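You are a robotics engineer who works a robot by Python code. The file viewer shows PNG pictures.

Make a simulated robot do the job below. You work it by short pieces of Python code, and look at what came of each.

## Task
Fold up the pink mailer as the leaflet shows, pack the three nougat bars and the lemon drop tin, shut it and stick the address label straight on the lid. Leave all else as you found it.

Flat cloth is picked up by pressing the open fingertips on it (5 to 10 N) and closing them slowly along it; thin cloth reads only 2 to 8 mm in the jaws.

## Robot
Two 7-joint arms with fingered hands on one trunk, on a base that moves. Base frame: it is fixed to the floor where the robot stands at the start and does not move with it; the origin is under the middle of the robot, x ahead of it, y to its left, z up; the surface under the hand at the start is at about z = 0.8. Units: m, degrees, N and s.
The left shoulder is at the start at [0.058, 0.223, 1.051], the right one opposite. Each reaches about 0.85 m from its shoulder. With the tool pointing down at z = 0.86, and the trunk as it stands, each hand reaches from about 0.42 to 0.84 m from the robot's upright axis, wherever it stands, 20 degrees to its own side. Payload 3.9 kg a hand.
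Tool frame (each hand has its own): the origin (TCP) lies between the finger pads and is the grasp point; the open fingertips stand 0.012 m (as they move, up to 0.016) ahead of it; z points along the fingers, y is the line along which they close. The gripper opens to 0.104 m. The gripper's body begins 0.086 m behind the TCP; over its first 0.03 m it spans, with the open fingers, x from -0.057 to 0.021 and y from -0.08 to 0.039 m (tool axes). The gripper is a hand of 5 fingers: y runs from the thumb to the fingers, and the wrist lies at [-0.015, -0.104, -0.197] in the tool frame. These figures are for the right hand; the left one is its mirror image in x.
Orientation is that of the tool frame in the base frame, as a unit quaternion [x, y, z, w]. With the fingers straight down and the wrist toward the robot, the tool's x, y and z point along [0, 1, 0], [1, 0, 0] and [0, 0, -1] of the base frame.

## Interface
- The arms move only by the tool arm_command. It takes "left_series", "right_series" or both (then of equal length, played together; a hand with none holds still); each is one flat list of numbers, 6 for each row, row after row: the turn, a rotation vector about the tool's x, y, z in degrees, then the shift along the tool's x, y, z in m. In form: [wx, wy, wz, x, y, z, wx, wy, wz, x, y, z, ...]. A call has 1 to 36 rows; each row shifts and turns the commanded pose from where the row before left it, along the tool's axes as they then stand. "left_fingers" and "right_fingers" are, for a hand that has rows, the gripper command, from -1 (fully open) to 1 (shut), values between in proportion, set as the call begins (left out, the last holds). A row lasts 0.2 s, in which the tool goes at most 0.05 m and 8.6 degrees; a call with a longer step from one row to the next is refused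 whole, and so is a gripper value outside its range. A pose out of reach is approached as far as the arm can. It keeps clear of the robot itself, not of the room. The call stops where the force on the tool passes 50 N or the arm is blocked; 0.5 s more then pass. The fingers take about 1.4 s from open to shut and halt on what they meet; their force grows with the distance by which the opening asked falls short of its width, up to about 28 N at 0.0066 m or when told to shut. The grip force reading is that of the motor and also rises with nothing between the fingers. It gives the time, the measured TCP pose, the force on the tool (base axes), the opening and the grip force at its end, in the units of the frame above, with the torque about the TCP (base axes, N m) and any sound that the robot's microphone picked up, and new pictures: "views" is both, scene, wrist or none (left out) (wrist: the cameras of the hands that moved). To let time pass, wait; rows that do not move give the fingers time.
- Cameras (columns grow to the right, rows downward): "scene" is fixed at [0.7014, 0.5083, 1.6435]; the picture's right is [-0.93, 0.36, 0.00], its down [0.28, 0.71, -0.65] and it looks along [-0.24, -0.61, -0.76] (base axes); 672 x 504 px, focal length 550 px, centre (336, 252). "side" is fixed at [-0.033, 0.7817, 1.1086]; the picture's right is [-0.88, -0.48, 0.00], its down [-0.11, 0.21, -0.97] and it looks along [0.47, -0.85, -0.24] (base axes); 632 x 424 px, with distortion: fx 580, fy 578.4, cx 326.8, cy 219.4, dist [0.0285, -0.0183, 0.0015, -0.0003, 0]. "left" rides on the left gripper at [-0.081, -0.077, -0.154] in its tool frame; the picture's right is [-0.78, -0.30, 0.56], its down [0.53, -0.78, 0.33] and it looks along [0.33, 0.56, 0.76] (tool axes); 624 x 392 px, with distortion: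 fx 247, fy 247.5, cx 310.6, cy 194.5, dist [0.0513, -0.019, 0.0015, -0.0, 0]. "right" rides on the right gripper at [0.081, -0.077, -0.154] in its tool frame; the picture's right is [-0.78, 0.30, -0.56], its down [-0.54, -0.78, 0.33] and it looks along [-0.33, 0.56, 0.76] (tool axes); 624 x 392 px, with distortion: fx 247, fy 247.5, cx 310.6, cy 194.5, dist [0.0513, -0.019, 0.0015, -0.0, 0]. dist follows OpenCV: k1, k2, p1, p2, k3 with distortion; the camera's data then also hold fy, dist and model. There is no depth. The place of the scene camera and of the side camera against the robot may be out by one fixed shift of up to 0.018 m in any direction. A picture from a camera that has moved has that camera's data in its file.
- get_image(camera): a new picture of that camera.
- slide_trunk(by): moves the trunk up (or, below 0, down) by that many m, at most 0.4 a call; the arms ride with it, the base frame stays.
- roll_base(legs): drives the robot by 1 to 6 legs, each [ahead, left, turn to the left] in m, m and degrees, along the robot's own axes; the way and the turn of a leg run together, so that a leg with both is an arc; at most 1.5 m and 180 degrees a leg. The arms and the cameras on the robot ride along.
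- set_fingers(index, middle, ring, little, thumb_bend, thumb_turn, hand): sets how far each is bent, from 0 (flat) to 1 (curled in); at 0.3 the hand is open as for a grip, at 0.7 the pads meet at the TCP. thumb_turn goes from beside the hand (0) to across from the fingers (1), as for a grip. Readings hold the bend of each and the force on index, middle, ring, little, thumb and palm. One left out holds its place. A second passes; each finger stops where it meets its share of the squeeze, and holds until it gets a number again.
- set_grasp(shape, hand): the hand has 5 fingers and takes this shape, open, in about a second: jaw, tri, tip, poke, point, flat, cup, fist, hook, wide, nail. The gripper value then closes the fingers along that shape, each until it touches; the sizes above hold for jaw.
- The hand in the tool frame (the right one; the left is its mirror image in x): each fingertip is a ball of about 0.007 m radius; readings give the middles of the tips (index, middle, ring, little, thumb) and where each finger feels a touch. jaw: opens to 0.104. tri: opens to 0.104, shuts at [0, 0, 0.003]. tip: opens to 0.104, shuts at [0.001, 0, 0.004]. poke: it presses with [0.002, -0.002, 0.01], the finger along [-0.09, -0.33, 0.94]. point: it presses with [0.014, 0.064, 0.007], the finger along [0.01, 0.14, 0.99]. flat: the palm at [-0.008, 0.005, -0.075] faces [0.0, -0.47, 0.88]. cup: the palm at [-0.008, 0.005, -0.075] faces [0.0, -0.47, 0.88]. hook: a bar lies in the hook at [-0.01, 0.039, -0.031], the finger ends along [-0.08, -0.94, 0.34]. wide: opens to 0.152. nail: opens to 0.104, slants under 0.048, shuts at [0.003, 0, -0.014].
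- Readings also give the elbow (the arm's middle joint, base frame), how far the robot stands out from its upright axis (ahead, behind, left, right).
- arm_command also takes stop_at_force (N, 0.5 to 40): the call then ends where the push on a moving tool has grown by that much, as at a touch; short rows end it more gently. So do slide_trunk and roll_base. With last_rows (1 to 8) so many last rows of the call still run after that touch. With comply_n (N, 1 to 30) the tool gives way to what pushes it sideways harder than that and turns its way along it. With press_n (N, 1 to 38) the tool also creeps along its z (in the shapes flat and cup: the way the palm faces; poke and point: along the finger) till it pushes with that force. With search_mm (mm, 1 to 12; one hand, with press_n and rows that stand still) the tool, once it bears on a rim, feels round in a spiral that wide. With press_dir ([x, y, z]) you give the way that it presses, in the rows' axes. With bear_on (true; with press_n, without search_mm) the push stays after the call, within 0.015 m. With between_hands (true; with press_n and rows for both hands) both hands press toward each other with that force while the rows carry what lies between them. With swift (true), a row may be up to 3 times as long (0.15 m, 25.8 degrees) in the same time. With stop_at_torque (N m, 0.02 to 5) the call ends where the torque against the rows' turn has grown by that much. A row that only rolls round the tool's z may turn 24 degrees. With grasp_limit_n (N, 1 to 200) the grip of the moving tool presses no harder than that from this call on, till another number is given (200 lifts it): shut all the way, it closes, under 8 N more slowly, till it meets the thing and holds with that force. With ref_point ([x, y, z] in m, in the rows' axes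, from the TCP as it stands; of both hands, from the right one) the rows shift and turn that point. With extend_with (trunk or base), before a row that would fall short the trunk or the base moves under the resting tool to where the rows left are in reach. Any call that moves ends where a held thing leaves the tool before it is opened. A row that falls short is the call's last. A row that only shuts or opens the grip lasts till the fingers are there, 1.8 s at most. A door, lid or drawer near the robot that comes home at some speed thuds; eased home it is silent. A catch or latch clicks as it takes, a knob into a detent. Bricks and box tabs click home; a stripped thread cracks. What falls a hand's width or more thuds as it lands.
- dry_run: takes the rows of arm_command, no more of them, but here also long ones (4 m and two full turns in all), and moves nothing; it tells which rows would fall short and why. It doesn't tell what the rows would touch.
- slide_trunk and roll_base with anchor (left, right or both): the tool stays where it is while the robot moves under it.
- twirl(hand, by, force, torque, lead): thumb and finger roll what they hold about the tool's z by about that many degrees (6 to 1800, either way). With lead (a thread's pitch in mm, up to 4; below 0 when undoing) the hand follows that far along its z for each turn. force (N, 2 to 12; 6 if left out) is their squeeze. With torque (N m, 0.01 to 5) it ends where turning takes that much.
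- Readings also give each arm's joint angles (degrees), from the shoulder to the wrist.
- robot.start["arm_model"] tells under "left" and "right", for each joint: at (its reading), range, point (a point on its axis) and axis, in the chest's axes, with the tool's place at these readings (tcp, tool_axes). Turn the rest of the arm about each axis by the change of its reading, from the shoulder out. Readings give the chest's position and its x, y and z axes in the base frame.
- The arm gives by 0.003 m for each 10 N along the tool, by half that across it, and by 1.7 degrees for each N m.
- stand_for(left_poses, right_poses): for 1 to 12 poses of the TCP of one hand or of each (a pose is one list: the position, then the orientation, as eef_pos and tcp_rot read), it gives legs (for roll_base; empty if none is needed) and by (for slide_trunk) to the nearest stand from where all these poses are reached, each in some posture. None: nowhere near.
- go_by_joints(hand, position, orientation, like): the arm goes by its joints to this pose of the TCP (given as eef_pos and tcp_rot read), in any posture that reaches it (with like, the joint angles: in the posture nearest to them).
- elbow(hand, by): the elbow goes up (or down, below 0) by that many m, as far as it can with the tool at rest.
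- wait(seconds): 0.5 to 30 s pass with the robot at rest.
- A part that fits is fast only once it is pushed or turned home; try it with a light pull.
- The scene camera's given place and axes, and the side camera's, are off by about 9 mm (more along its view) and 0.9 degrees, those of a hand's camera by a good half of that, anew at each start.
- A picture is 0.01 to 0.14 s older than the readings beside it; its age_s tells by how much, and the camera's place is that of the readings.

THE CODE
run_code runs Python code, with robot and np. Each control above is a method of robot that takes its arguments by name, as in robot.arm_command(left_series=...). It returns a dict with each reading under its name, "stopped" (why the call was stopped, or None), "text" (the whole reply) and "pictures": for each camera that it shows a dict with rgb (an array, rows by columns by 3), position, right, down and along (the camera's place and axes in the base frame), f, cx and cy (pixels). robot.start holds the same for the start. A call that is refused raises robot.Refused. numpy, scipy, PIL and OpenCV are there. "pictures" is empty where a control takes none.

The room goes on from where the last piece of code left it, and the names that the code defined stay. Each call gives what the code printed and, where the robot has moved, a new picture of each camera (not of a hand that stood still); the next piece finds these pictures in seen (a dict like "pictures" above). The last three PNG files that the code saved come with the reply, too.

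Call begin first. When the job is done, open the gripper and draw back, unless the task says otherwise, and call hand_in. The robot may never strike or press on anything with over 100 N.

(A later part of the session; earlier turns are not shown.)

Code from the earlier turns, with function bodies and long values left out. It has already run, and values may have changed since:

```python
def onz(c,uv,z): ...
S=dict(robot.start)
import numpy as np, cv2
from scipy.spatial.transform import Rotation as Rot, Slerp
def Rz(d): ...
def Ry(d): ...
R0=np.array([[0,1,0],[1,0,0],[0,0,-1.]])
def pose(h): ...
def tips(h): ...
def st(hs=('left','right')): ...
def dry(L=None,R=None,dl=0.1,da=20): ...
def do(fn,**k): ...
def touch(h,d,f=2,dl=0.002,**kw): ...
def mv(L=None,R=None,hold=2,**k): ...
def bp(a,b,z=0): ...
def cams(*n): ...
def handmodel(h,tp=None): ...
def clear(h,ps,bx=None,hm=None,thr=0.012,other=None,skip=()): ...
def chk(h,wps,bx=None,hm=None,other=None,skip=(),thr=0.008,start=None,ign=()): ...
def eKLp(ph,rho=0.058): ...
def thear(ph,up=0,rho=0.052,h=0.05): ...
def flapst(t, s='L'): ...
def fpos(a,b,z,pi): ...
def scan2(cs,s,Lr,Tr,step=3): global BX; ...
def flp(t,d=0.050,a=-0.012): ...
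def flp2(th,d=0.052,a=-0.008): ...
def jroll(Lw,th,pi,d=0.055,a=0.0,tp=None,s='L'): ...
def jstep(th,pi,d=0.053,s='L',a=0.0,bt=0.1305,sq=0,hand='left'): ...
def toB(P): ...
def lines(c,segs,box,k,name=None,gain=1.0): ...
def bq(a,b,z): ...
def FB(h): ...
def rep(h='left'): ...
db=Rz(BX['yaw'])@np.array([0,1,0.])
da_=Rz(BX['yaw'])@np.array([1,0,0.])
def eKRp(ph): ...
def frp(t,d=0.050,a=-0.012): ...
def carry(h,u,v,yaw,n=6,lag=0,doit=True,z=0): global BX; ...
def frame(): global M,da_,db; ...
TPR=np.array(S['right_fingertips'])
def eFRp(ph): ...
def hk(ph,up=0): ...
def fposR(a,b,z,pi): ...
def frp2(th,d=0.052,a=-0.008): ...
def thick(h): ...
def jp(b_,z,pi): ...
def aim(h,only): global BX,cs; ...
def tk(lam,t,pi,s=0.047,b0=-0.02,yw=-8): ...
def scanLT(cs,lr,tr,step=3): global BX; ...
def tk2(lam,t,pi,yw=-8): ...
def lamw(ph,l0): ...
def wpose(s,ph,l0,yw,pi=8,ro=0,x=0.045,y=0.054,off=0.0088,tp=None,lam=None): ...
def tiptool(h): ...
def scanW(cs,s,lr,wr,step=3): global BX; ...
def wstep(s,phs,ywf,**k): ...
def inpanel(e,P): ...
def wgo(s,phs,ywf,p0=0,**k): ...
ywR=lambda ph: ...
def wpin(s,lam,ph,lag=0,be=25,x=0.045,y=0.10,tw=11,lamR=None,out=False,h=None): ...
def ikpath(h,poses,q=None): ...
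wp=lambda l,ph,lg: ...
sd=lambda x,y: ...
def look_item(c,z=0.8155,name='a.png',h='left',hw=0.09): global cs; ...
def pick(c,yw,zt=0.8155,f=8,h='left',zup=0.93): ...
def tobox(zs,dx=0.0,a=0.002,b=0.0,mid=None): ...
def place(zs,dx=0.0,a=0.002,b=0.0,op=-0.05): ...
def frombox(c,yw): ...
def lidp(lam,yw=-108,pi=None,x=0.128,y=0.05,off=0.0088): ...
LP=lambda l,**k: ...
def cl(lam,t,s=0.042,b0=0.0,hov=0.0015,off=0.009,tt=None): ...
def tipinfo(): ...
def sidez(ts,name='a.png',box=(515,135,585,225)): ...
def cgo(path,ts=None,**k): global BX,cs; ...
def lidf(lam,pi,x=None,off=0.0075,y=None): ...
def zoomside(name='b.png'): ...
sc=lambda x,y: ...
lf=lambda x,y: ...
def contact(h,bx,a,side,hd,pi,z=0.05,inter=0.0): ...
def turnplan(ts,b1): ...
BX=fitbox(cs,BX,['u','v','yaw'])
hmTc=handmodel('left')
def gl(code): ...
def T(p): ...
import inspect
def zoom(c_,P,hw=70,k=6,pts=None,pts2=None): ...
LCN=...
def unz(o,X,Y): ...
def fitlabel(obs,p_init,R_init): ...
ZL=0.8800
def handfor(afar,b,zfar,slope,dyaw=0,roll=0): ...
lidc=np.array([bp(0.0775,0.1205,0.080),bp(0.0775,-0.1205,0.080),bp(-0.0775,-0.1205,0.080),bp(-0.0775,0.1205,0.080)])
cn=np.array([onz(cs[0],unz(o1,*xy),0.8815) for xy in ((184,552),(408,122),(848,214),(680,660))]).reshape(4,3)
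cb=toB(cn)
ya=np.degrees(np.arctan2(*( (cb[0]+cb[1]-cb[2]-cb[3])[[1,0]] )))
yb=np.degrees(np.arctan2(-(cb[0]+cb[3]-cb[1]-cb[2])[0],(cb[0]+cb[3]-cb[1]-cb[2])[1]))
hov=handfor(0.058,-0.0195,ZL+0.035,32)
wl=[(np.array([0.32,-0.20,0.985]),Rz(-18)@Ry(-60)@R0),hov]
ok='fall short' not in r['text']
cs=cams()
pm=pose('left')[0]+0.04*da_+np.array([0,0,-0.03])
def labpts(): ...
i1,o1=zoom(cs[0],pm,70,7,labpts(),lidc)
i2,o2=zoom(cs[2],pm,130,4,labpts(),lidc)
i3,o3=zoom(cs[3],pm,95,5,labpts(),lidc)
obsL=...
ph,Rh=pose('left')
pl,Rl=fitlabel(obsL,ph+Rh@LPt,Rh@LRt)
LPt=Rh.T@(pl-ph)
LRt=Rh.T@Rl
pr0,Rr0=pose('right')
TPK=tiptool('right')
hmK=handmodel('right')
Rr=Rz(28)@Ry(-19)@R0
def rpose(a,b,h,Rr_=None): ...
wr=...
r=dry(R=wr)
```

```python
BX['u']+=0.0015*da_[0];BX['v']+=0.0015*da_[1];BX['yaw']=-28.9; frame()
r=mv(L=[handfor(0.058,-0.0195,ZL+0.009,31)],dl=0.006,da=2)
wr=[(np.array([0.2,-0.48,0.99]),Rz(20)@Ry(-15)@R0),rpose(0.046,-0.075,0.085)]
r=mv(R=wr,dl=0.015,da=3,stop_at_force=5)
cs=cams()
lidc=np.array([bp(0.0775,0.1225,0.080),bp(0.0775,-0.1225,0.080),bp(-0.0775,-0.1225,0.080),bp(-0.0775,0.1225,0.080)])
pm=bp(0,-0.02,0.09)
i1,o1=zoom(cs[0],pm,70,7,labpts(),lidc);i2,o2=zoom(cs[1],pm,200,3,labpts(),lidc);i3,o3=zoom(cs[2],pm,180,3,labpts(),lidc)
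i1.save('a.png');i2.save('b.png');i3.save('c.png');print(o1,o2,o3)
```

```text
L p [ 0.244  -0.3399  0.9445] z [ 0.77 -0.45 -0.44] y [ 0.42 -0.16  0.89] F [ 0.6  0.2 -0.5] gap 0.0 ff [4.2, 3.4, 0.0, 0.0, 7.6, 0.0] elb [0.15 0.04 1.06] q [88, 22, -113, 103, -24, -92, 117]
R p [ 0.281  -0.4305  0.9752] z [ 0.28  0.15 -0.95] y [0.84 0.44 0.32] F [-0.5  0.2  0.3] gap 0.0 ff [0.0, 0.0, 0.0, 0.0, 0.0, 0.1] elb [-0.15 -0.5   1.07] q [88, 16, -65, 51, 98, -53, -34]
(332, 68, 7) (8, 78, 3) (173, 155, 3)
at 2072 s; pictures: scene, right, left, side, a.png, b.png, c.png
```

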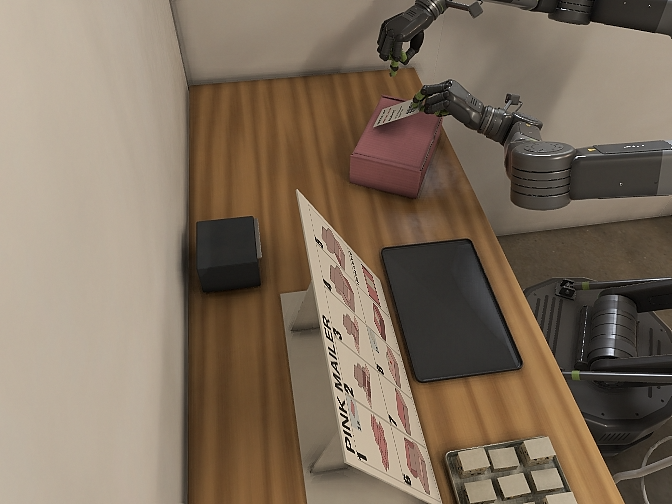

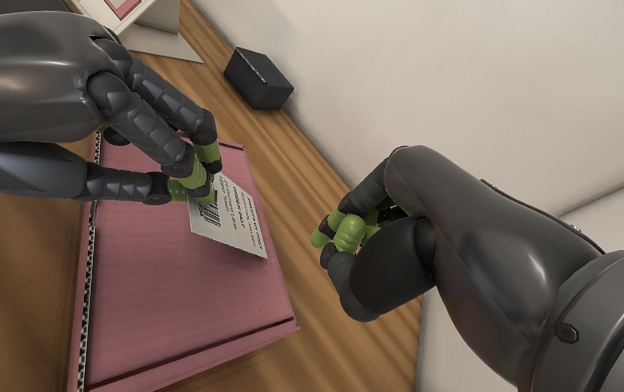

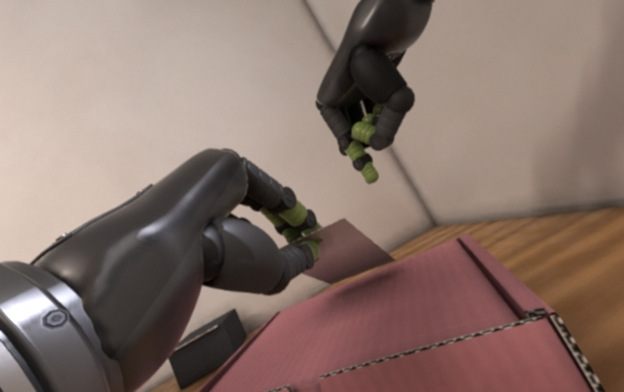

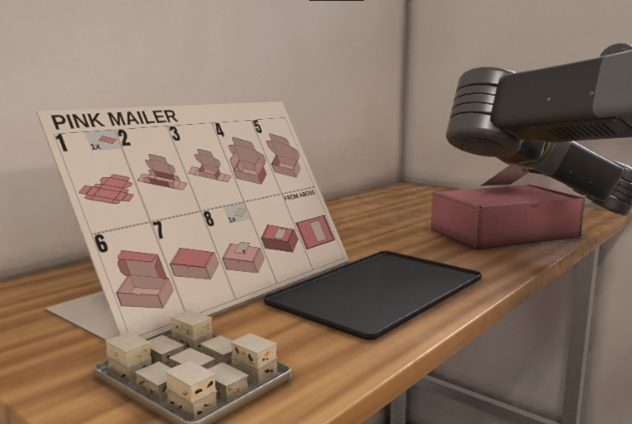

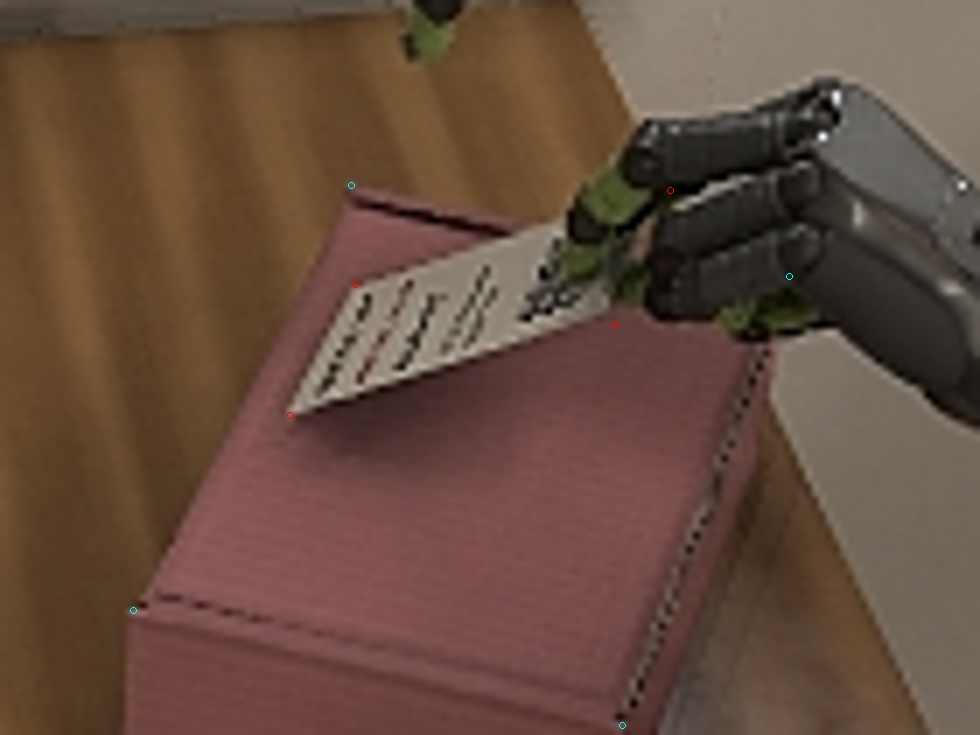

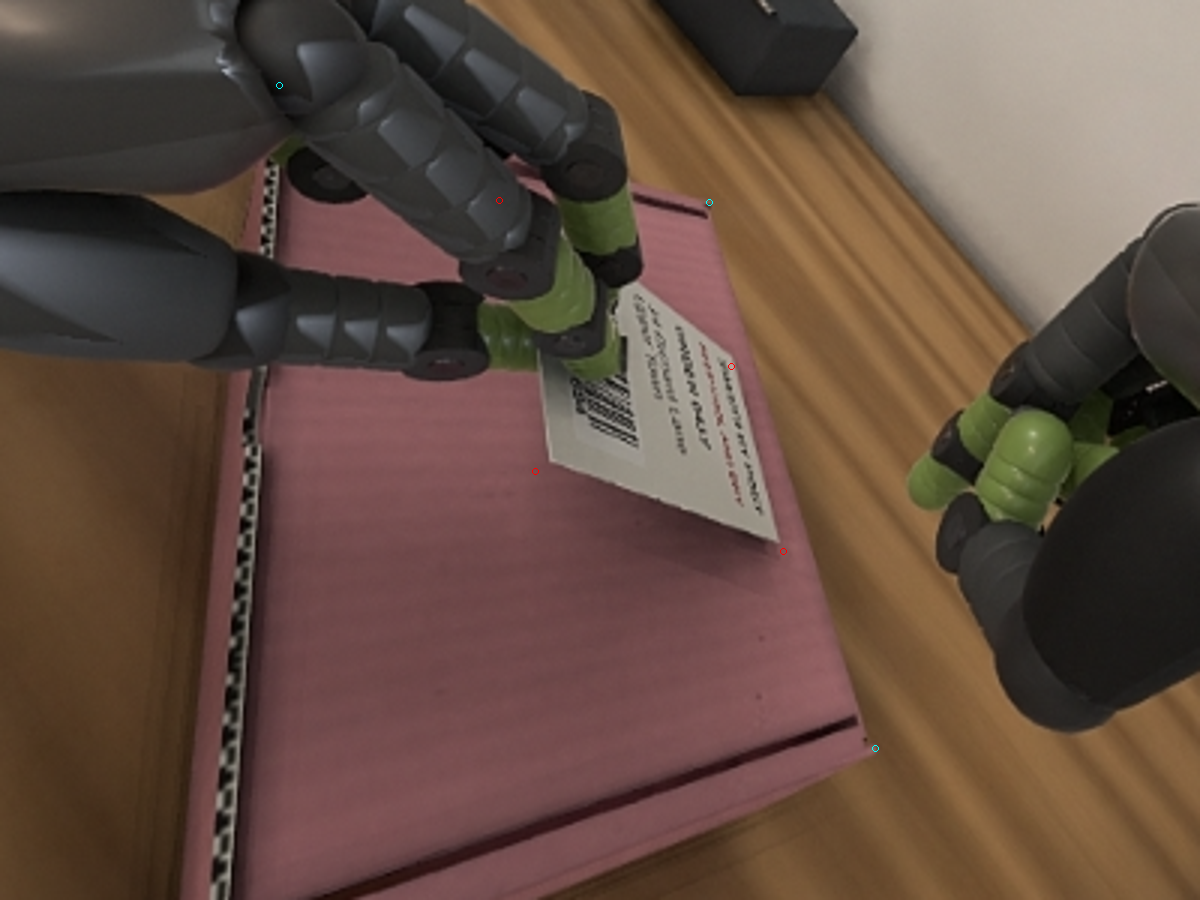

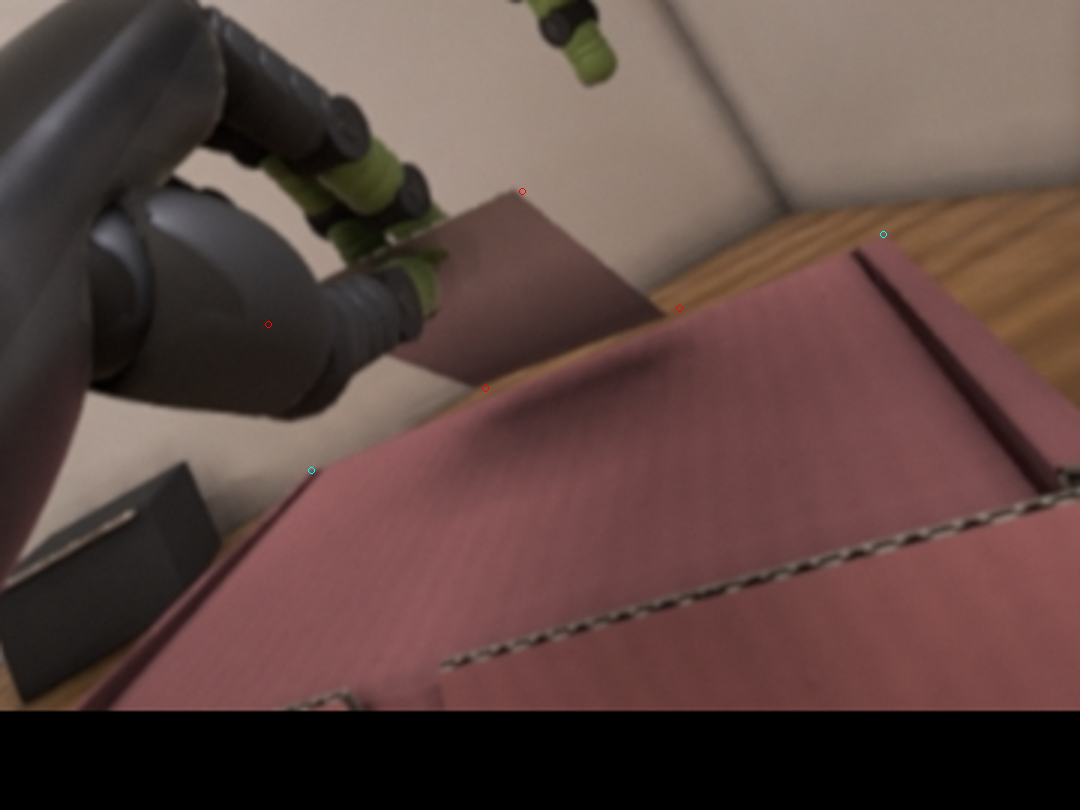

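```python
obsL=[(cs[1],'NR',unz(o2,551,461),.7),(cs[1],'FR',unz(o2,779,542),.7),(cs[1],'FL',unz(o2,733,356),.7),
 (cs[0],'FR',unz(o1,356,285),1),(cs[0],'FL',unz(o1,289,417),1),
 (cs[2],'NR',unz(o3,515,189),.7),(cs[2],'FR',unz(o3,668,316),.7),(cs[2],'FL',unz(o3,478,388),.7)]
ph,Rh=pose('left')
pl,Rl=fitlabel(obsL,ph+Rh@LPt,Rh@LRt)
print(toB(pl),Rot.from_matrix(Rl).as_euler('ZYX',degrees=True))
print('corners',toB(np.array([pl+Rl@LCN[k_] for k_ in ('FR','NR','NL','FL')])).round(4))
print('pred',toB(labpts()).round(4))
for nm,pp,z_ in (('lid back',((710,215),(857,716)),0.8815),('label far',((733,356),(779,542)),0.889),('front wall',((268,180),(222,890)),0.8815),('right slot',((857,720),(330,895)),0.8795),('left slot',((707,212),(637,197)),0.8815)):
    P_=toB(np.array([onz(cs[1],unz(o2,*xy),z_) for xy in pp]).reshape(2,3)); d_=P_[1]-P_[0]
    print(nm,P_.round(4).tolist(),np.degrees(np.arctan2(d_[1],d_[0])).round(1))
```

```text
res [-0.5 -0.2  0.4  0.1 -0.1  0.2 -0.7  1.1 -0.5  0.1  0.1 -0.5  0.5 -0.2 -0.5 -0. ]
[[ 0.00948056 -0.01560274  0.11843654]] [-27.76820331  32.38577428   2.20166815]
corners [[ 0.0584 -0.0531  0.0861]
 [-0.0395 -0.055   0.1483]
 [-0.0395  0.0219  0.1508]
 [ 0.0585  0.0238  0.0886]]
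pred [[ 0.0579 -0.0568  0.0871]
 [-0.0417 -0.0567  0.1466]
 [-0.0417  0.0203  0.1465]
 [ 0.0579  0.0202  0.0871]]
lid back [[0.0757, 0.1136, 0.08], [0.0738, -0.1118, 0.08]] -90.5
label far [[0.0597, 0.0251, 0.0875], [0.0567, -0.0534, 0.0875]] -92.2
front wall [[-0.079, 0.0787, 0.08], [-0.0783, -0.1056, 0.08]] -89.8
right slot [[0.075, -0.1127, 0.078], [-0.062, -0.1119, 0.078]] 179.7
left slot [[0.0745, 0.1151, 0.08], [0.0401, 0.113, 0.08]] -176.5
at 2072 s; pictures: none, as the robot has not moved
```

```python
ph,Rh=pose('left')
PIN=Rh.T@(pl+Rl@np.array([-0.044,0,0])-ph)   # pinch point in tool
Rh0=Rh.copy()
lat=db.copy()
def lpose(th,dp,afar=0.058,b=-0.0195,dz=0):
    # th label slope; dp = hand pitch-back (deg)
    P_=bp(afar-0.102*np.cos(np.radians(th)),b,0); P_[2]=ZL+dz+0.102*np.sin(np.radians(th))
    R_=Rot.from_rotvec(lat*np.radians(dp)).as_matrix()@Rh0
    return P_-R_@PIN,R_
print(toB(ph+Rh@PIN),toB(lpose(32,0)[0]+Rh@PIN))
for th,dp in ((32,0),(26,0),(20,2),(15,4),(13,5),(11,6)):
    print(th,dp,lpose(th,dp)[1][:,2].round(2),clear('left',lpose(th,dp),BX,hm=hmTc,thr=0.015)[:3])
r=mv(L=[lpose(32,0,dz=0.006),lpose(32,0),lpose(28,0),lpose(24,1)],dl=0.003,da=1,stop_at_force=3)
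cs=cams()
i1,o1=zoom(cs[0],pm,70,7,None,lidc);i2,o2=zoom(cs[1],pm,200,3,None,lidc);i3,o3=zoom(cs[2],pm,180,3,None,lidc)
i1.save('a.png');i2.save('b.png');i3.save('c.png');print(o1,o2,o3)
```

```text
[[-0.02766847 -0.01633666  0.14200369]] [[-0.02850091 -0.0195      0.13255176]]
32 0 [ 0.77 -0.45 -0.44] []
26 0 [ 0.77 -0.45 -0.44] []
20 2 [ 0.76 -0.45 -0.48] []
15 4 [ 0.74 -0.44 -0.51] [(10, 'thumbP', 'F'), (13, 'thumbD', 'F'), (14, 'thumbP', 'lid')]
13 5 [ 0.74 -0.43 -0.52] [(7, 'thumbP', 'F'), (10, 'thumbD', 'F'), (11, 'thumbP', 'lid')]
11 6 [ 0.73 -0.43 -0.54] [(4, 'thumbP', 'F'), (7, 'thumbD', 'F'), (8, 'thumbP', 'lid')]
L p [ 0.2357 -0.3384  0.923 ] z [ 0.76 -0.45 -0.46] y [ 0.44 -0.17  0.88] F [ 0.1  0.1 -0.6] gap 0.0 ff [4.5, 3.1, 0.0, 0.0, 7.4, 0.0] elb [0.15 0.04 1.05] q [86, 21, -113, 102, -25, -93, 117]
(332, 68, 7) (7, 77, 3) (157, 128, 3)
at 2074 s; pictures: scene, left, side, a.png, b.png, c.png
```

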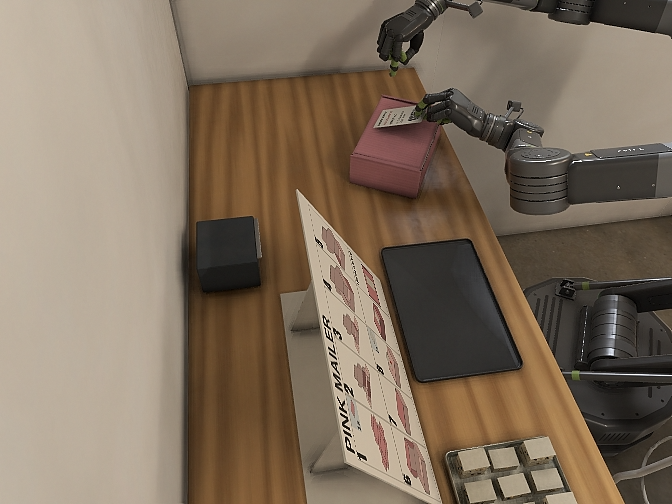

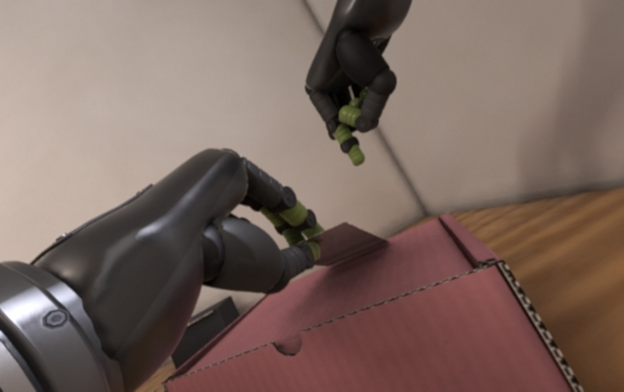

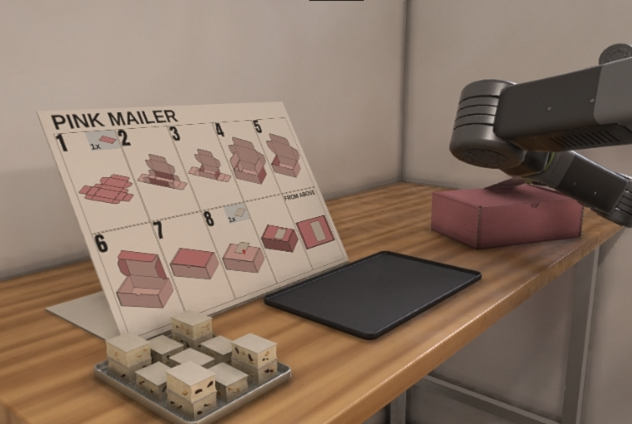

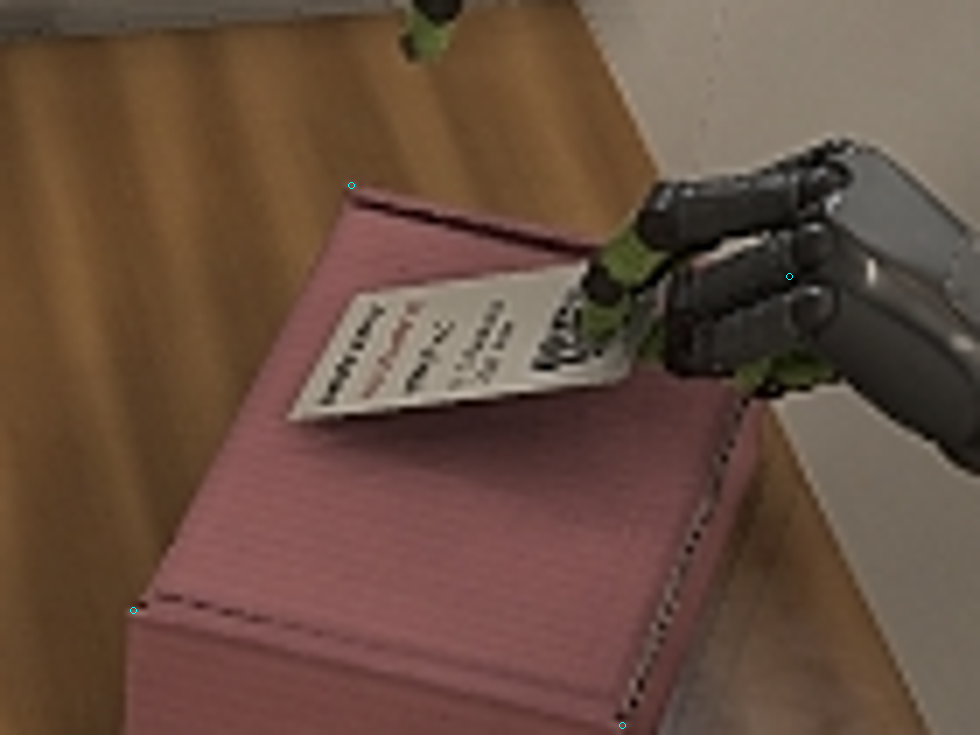

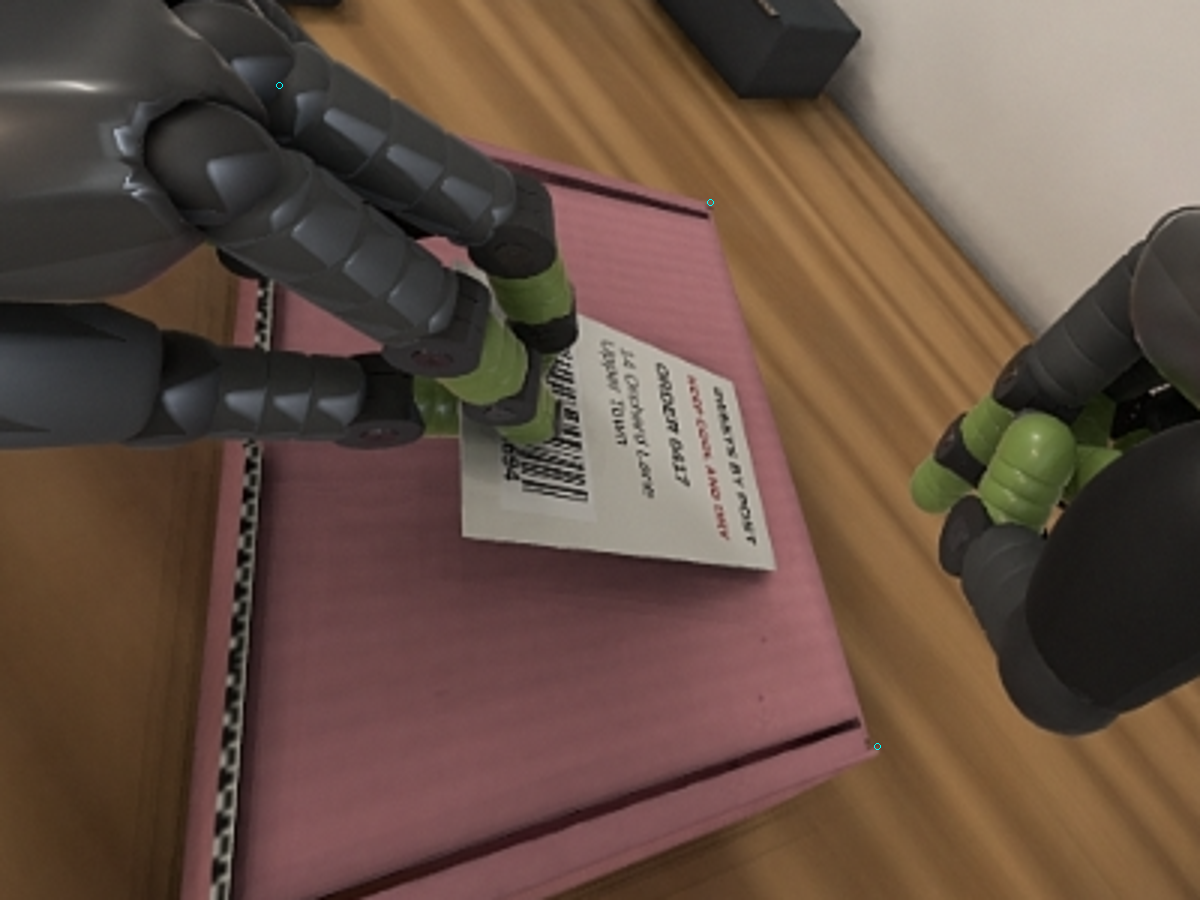

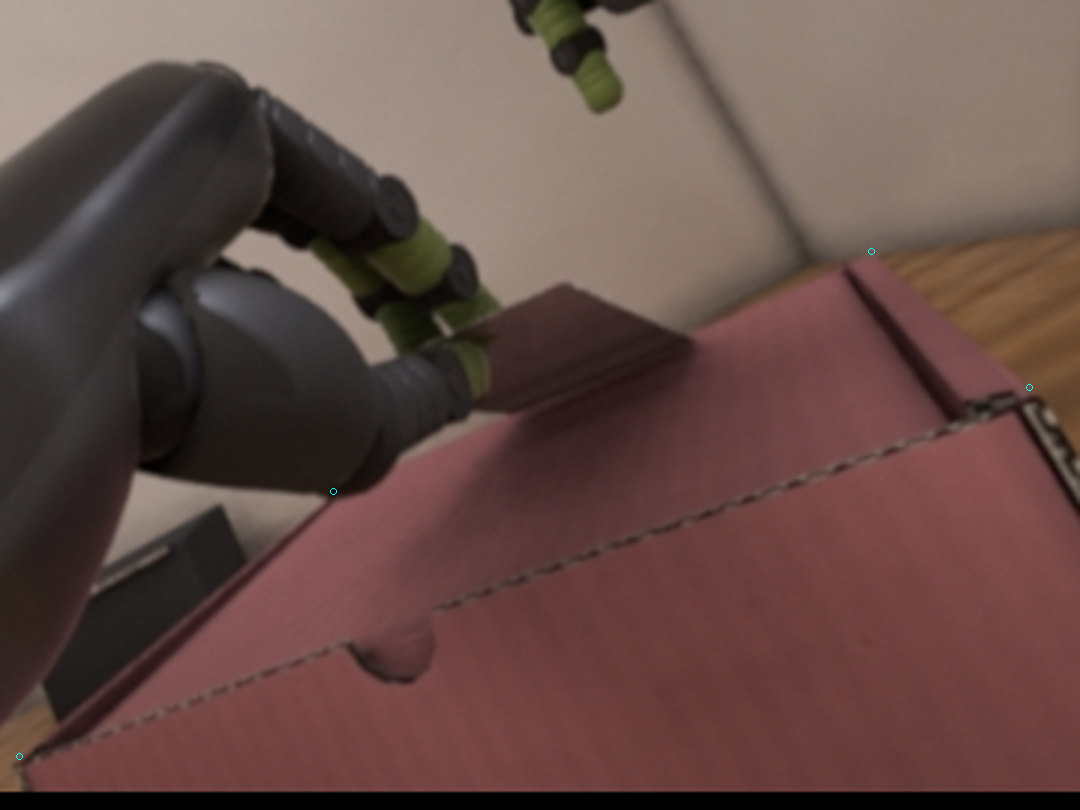

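```python
def rep(obsL,th):
    global pl,Rl
    pl,Rl=fitlabel(obsL,bp(0.005,-0.02,0.08+0.058*np.sin(np.radians(th))),Rz(BX['yaw'])@Ry(th))
    e_=Rot.from_matrix(Rl).as_euler('ZYX',degrees=True)
    print(toB(pl).round(4),'dyaw',round(e_[0]-BX['yaw'],2),'slope',e_[1].round(1),'roll',e_[2].round(1))
    print('corners',toB(np.array([pl+Rl@LCN[k_] for k_ in ('FR','NR','NL','FL')])).round(4).tolist())
    print('tips in label frame',((tips('left')-pl)@Rl).round(4)[[0,1,4]].tolist())
obsL=[(cs[1],'NR',unz(o2,463,537),.7),(cs[1],'FR',unz(o2,776,571),.7),(cs[1],'FL',unz(o2,733,382),.7),
 (cs[0],'FR',unz(o1,356,295),1),(cs[0],'FL',unz(o1,287,422),1),(cs[0],'NL',unz(o1,625,378),1),
 (cs[2],'NR',unz(o3,567,282),.7),(cs[2],'FR',unz(o3,696,341),.7),(cs[2],'FL',unz(o3,510,413),.7)]
rep(obsL,24)
for nm,pp,z_ in (('lid back',((711,217),(859,719)),0.8815),('label far',((733,382),(776,571)),0.8815)):
    P_=toB(np.array([onz(cs[1],unz(o2,*xy),z_) for xy in pp]).reshape(2,3)); d_=P_[1]-P_[0]
    print(nm,P_.round(4).tolist(),np.degrees(np.arctan2(d_[1],d_[0])).round(1))
P_=toB(np.array([onz(cs[0],unz(o1,*xy),0.8815) for xy in ((287,422),(356,295))]).reshape(2,3));print(P_.round(4))
```

```text
res [-0.5 -0.1  0.2 -0.6  0.  -0.5 -0.3  0.6 -0.3 -0.1  0.   0.2  0.1 -0.5  0.6  0.   0.5  0. ]
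[[ 0.0058 -0.0212  0.1024]] dyaw -0.13 slope 22.2 roll 2.5
corners [[0.0588, -0.0598, 0.079], [-0.0486, -0.0595, 0.1228], [-0.0472, 0.0174, 0.1259], [0.0602, 0.0172, 0.0821]]
tips in label frame [[-0.0439, -0.0095, 0.0057], [-0.045, 0.0083, 0.006], [-0.0465, -0.0013, -0.0065]]
lid back [[0.0753, 0.1123, 0.08], [0.0737, -0.1131, 0.08]] -90.4
label far [[0.0614, 0.0177, 0.08], [0.0574, -0.061, 0.08]] -93.0
[[ 0.0602  0.0144  0.08  ]
 [ 0.0584 -0.0609  0.08  ]]
at 2074 s; pictures: none, as the robot has not moved
```

```python
Rh0=Rot.from_rotvec(Rl[:,0]*np.radians(-2.0)).as_matrix()@Rh0
r=mv(L=[lpose(22,2,b=-0.0188),lpose(18,4,b=-0.0188),lpose(15,5,b=-0.0188),lpose(12.5,6,b=-0.0188)],dl=0.003,da=1,stop_at_force=3)
cs=cams()
i1,o1=zoom(cs[0],pm,70,7,None,lidc);i2,o2=zoom(cs[1],pm,200,3,None,lidc);i3,o3=zoom(cs[2],pm,180,3,None,lidc)
i1.save('a.png');i2.save('b.png');i3.save('c.png');print(o1,o2,o3)
print(toB(tips('left')).round(4))
```

```text
L p [ 0.2317 -0.336   0.9024] z [ 0.73 -0.43 -0.53] y [ 0.51 -0.18  0.84] F [-1.5  0.2  0.8] gap 0.0024 ff [4.2, 4.6, 0.1, 0.1, 8.1, 0.0] elb [0.15 0.04 1.04] q [84, 21, -112, 103, -21, -93, 117]
(332, 68, 7) (7, 77, 3) (149, 103, 3)
[[-0.0382 -0.0293  0.1037]
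 [-0.0368 -0.0109  0.1039]
 [-0.1022  0.005   0.13  ]
 [-0.1059  0.0164  0.1321]
 [-0.0461 -0.0217  0.0934]]
at 2077 s; pictures: scene, left, side, a.png, b.png, c.png
```

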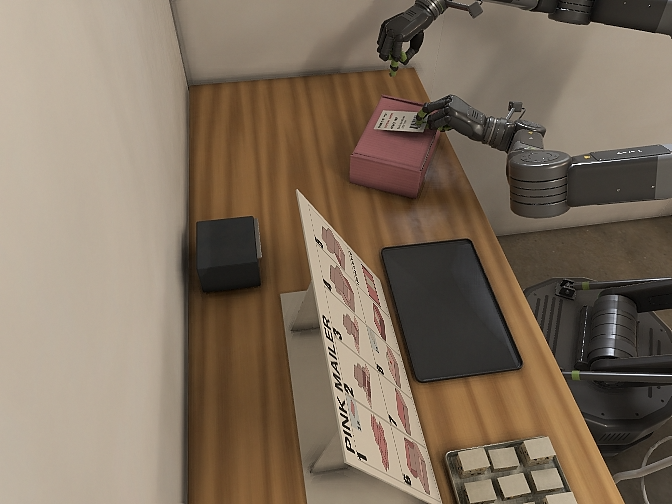

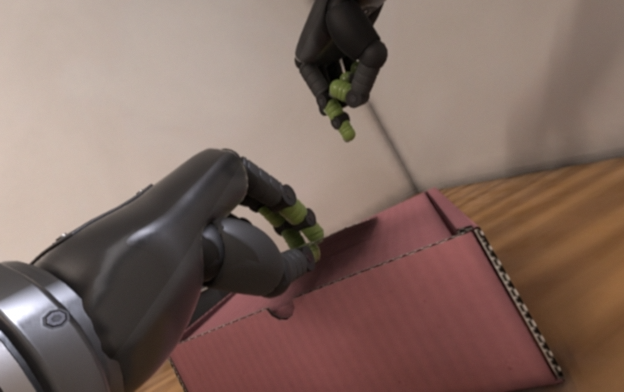

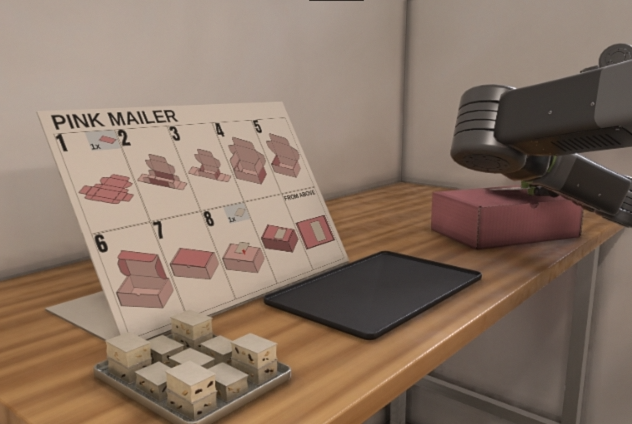

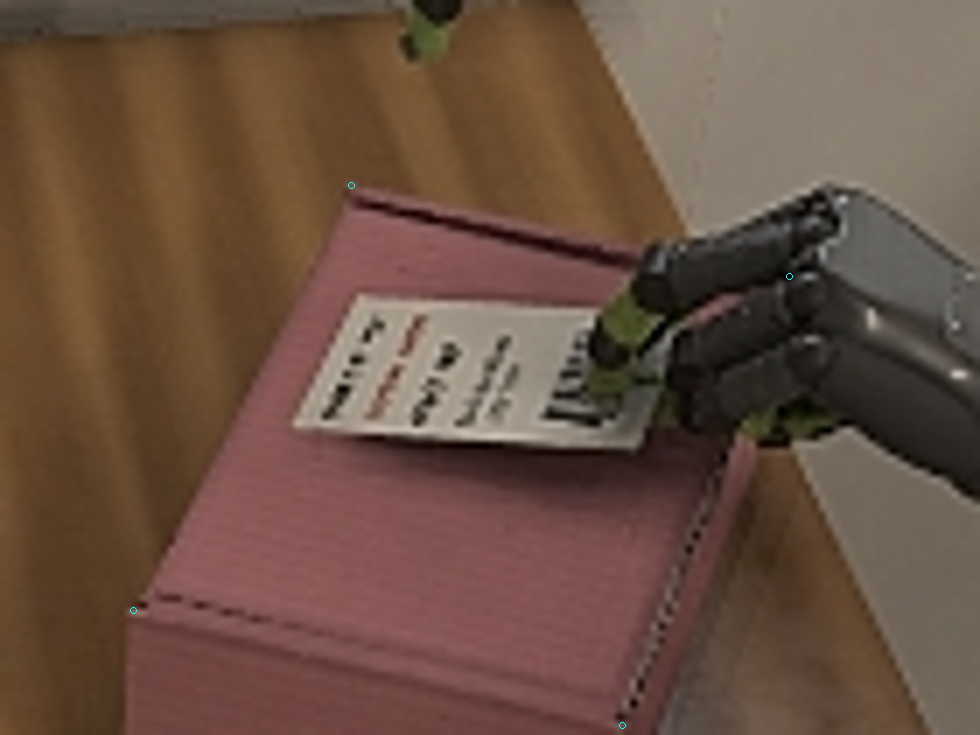

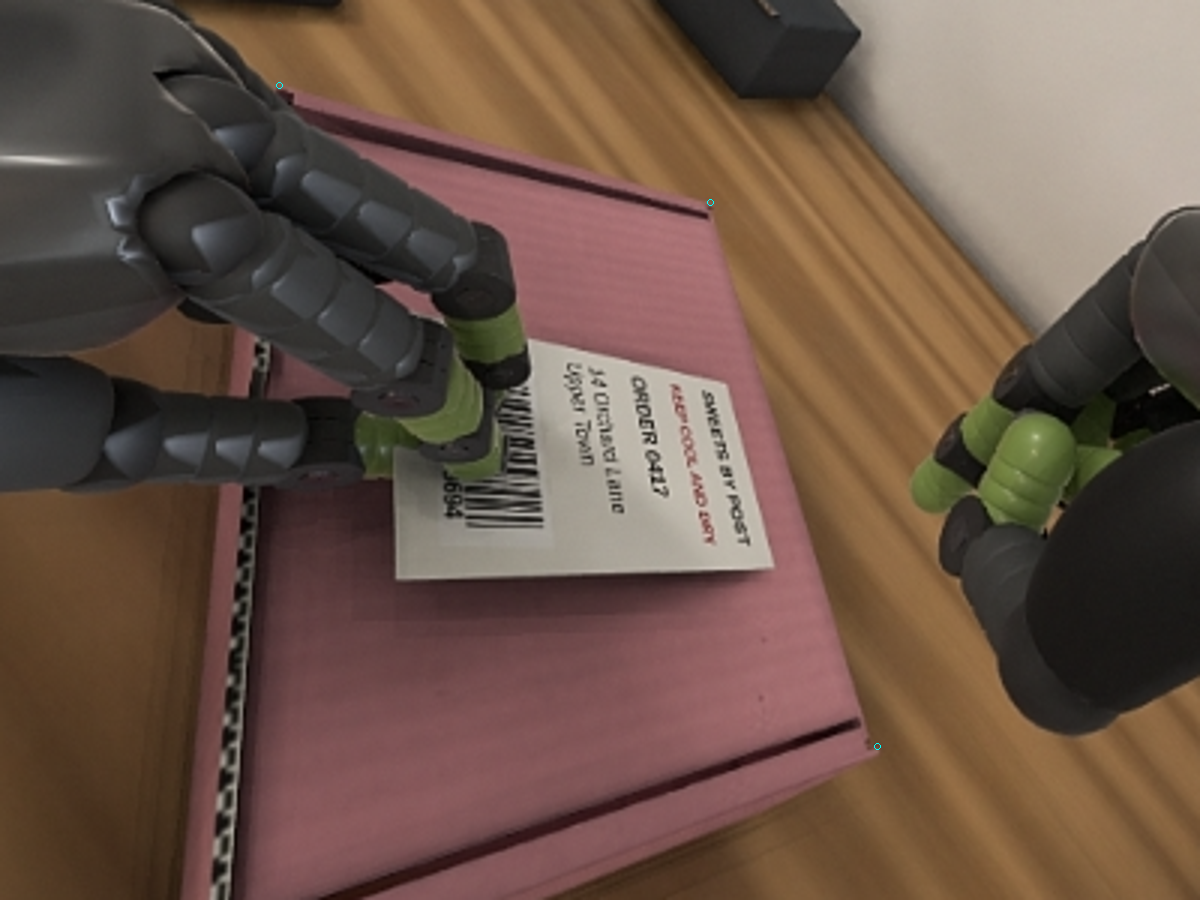

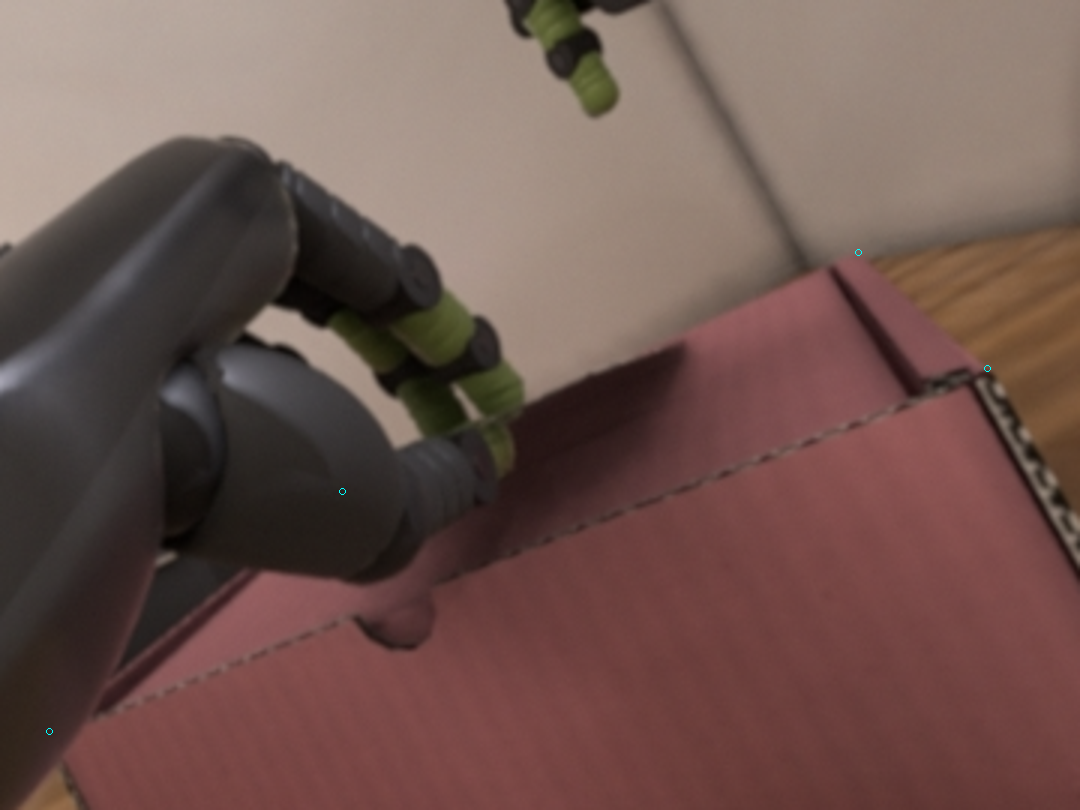

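```python
obsL=[(cs[1],'NR',unz(o2,396,579),.7),(cs[1],'FR',unz(o2,774,569),.7),(cs[1],'FL',unz(o2,727,384),.7),
 (cs[0],'FR',unz(o1,360,294),1),(cs[0],'FL',unz(o1,292,428),1),(cs[0],'NL',unz(o1,640,449),1)]
rep(obsL,11)
for nm,pp,z_ in (('lid back',((711,217),(859,719)),0.8815),('label far',((727,384),(774,569)),0.8815),('left slot',((708,214),(300,108)),0.880),('right slot',((859,722),(330,895)),0.880)):
    P_=toB(np.array([onz(cs[1],unz(o2,*xy),z_) for xy in pp]).reshape(2,3)); d_=P_[1]-P_[0]
    print(nm,P_.round(4).tolist(),np.degrees(np.arctan2(d_[1],d_[0])).round(1))
```

```text
res [-0.3 -0.1  0.5  0.1 -0.2  0.1 -0.3  0.3 -0.2  0.   0.1 -0.3]
[[ 0.0011 -0.0214  0.0913]] dyaw -0.58 slope 11.5 roll -0.3
corners [[0.0576, -0.0604, 0.08], [-0.0561, -0.0593, 0.103], [-0.0554, 0.0177, 0.1026], [0.0583, 0.0165, 0.0795]]
tips in label frame [[-0.0409, -0.0084, 0.0043], [-0.0397, 0.0101, 0.0049], [-0.0467, -0.0008, -0.0073]]
lid back [[0.0753, 0.1123, 0.08], [0.0736, -0.1132, 0.08]] -90.4
label far [[0.0584, 0.0164, 0.08], [0.0567, -0.0602, 0.08]] -91.2
left slot [[0.0753, 0.1156, 0.0785], [-0.0721, 0.116, 0.0785]] 179.9
right slot [[0.0745, -0.1138, 0.0785], [-0.0621, -0.1126, 0.0785]] 179.5
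at 2077 s; pictures: none, as the robot has not moved
```

```python
r=mv(R=[rpose(0.045,-0.04,0.05),rpose(0.045,-0.0215,0.018)],dl=0.008,stop_at_force=3)
r=touch('right',np.array([0,0,-0.025]),f=2,dl=0.002)
st(); print(toB(tips('right')[0]).round(4))
cs=cams()
i1,o1=zoom(cs[0],pm,70,7,None,lidc);i2,o2=zoom(cs[1],pm,200,3,None,lidc);i3,o3=zoom(cs[2],pm,180,3,None,lidc)
i1.save('a.png');i2.save('b.png');i3.save('c.png');print(o1,o2,o3)
```

```text
R p [ 0.3048 -0.3825  0.907 ] z [ 0.29  0.15 -0.95] y [0.83 0.45 0.32] F [-0.2  0.4 -0.7] gap 0.0 ff [0.1, 0.0, 0.1, 0.1, 0.0, 0.1] elb [-0.14 -0.47  1.04] q [82, 10, -68, 49, 95, -45, -34]
STOPPED stopped in row 11 (right hand): the force on the tool changed by as much as was asked; the commanded pose now lies on the row's line, as far along as the tool got
L p [ 0.2291 -0.3364  0.903 ] z [ 0.73 -0.43 -0.53] y [ 0.51 -0.18  0.84] F [-0.4  0.7  0.6] gap 0.0 ff [5.2, 4.2, 0.0, 0.0, 8.7, 0.0] elb [0.15 0.04 1.04] q [84, 21, -112, 103, -21, -93, 117]
R p [ 0.3048 -0.3833  0.8929] z [ 0.29  0.15 -0.95] y [0.83 0.45 0.32] F [0.6 0.  1. ] gap 0.0 ff [1.5, 0.1, 0.0, 0.0, 0.1, 0.0] elb [-0.14 -0.47  1.03] q [81, 10, -68, 48, 95, -45, -36]
[[ 0.0437 -0.0253  0.089 ]]
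(332, 68, 7) (71, 86, 3) (147, 103, 3)
at 2084 s; pictures: scene, right, side, a.png, b.png, c.png
```

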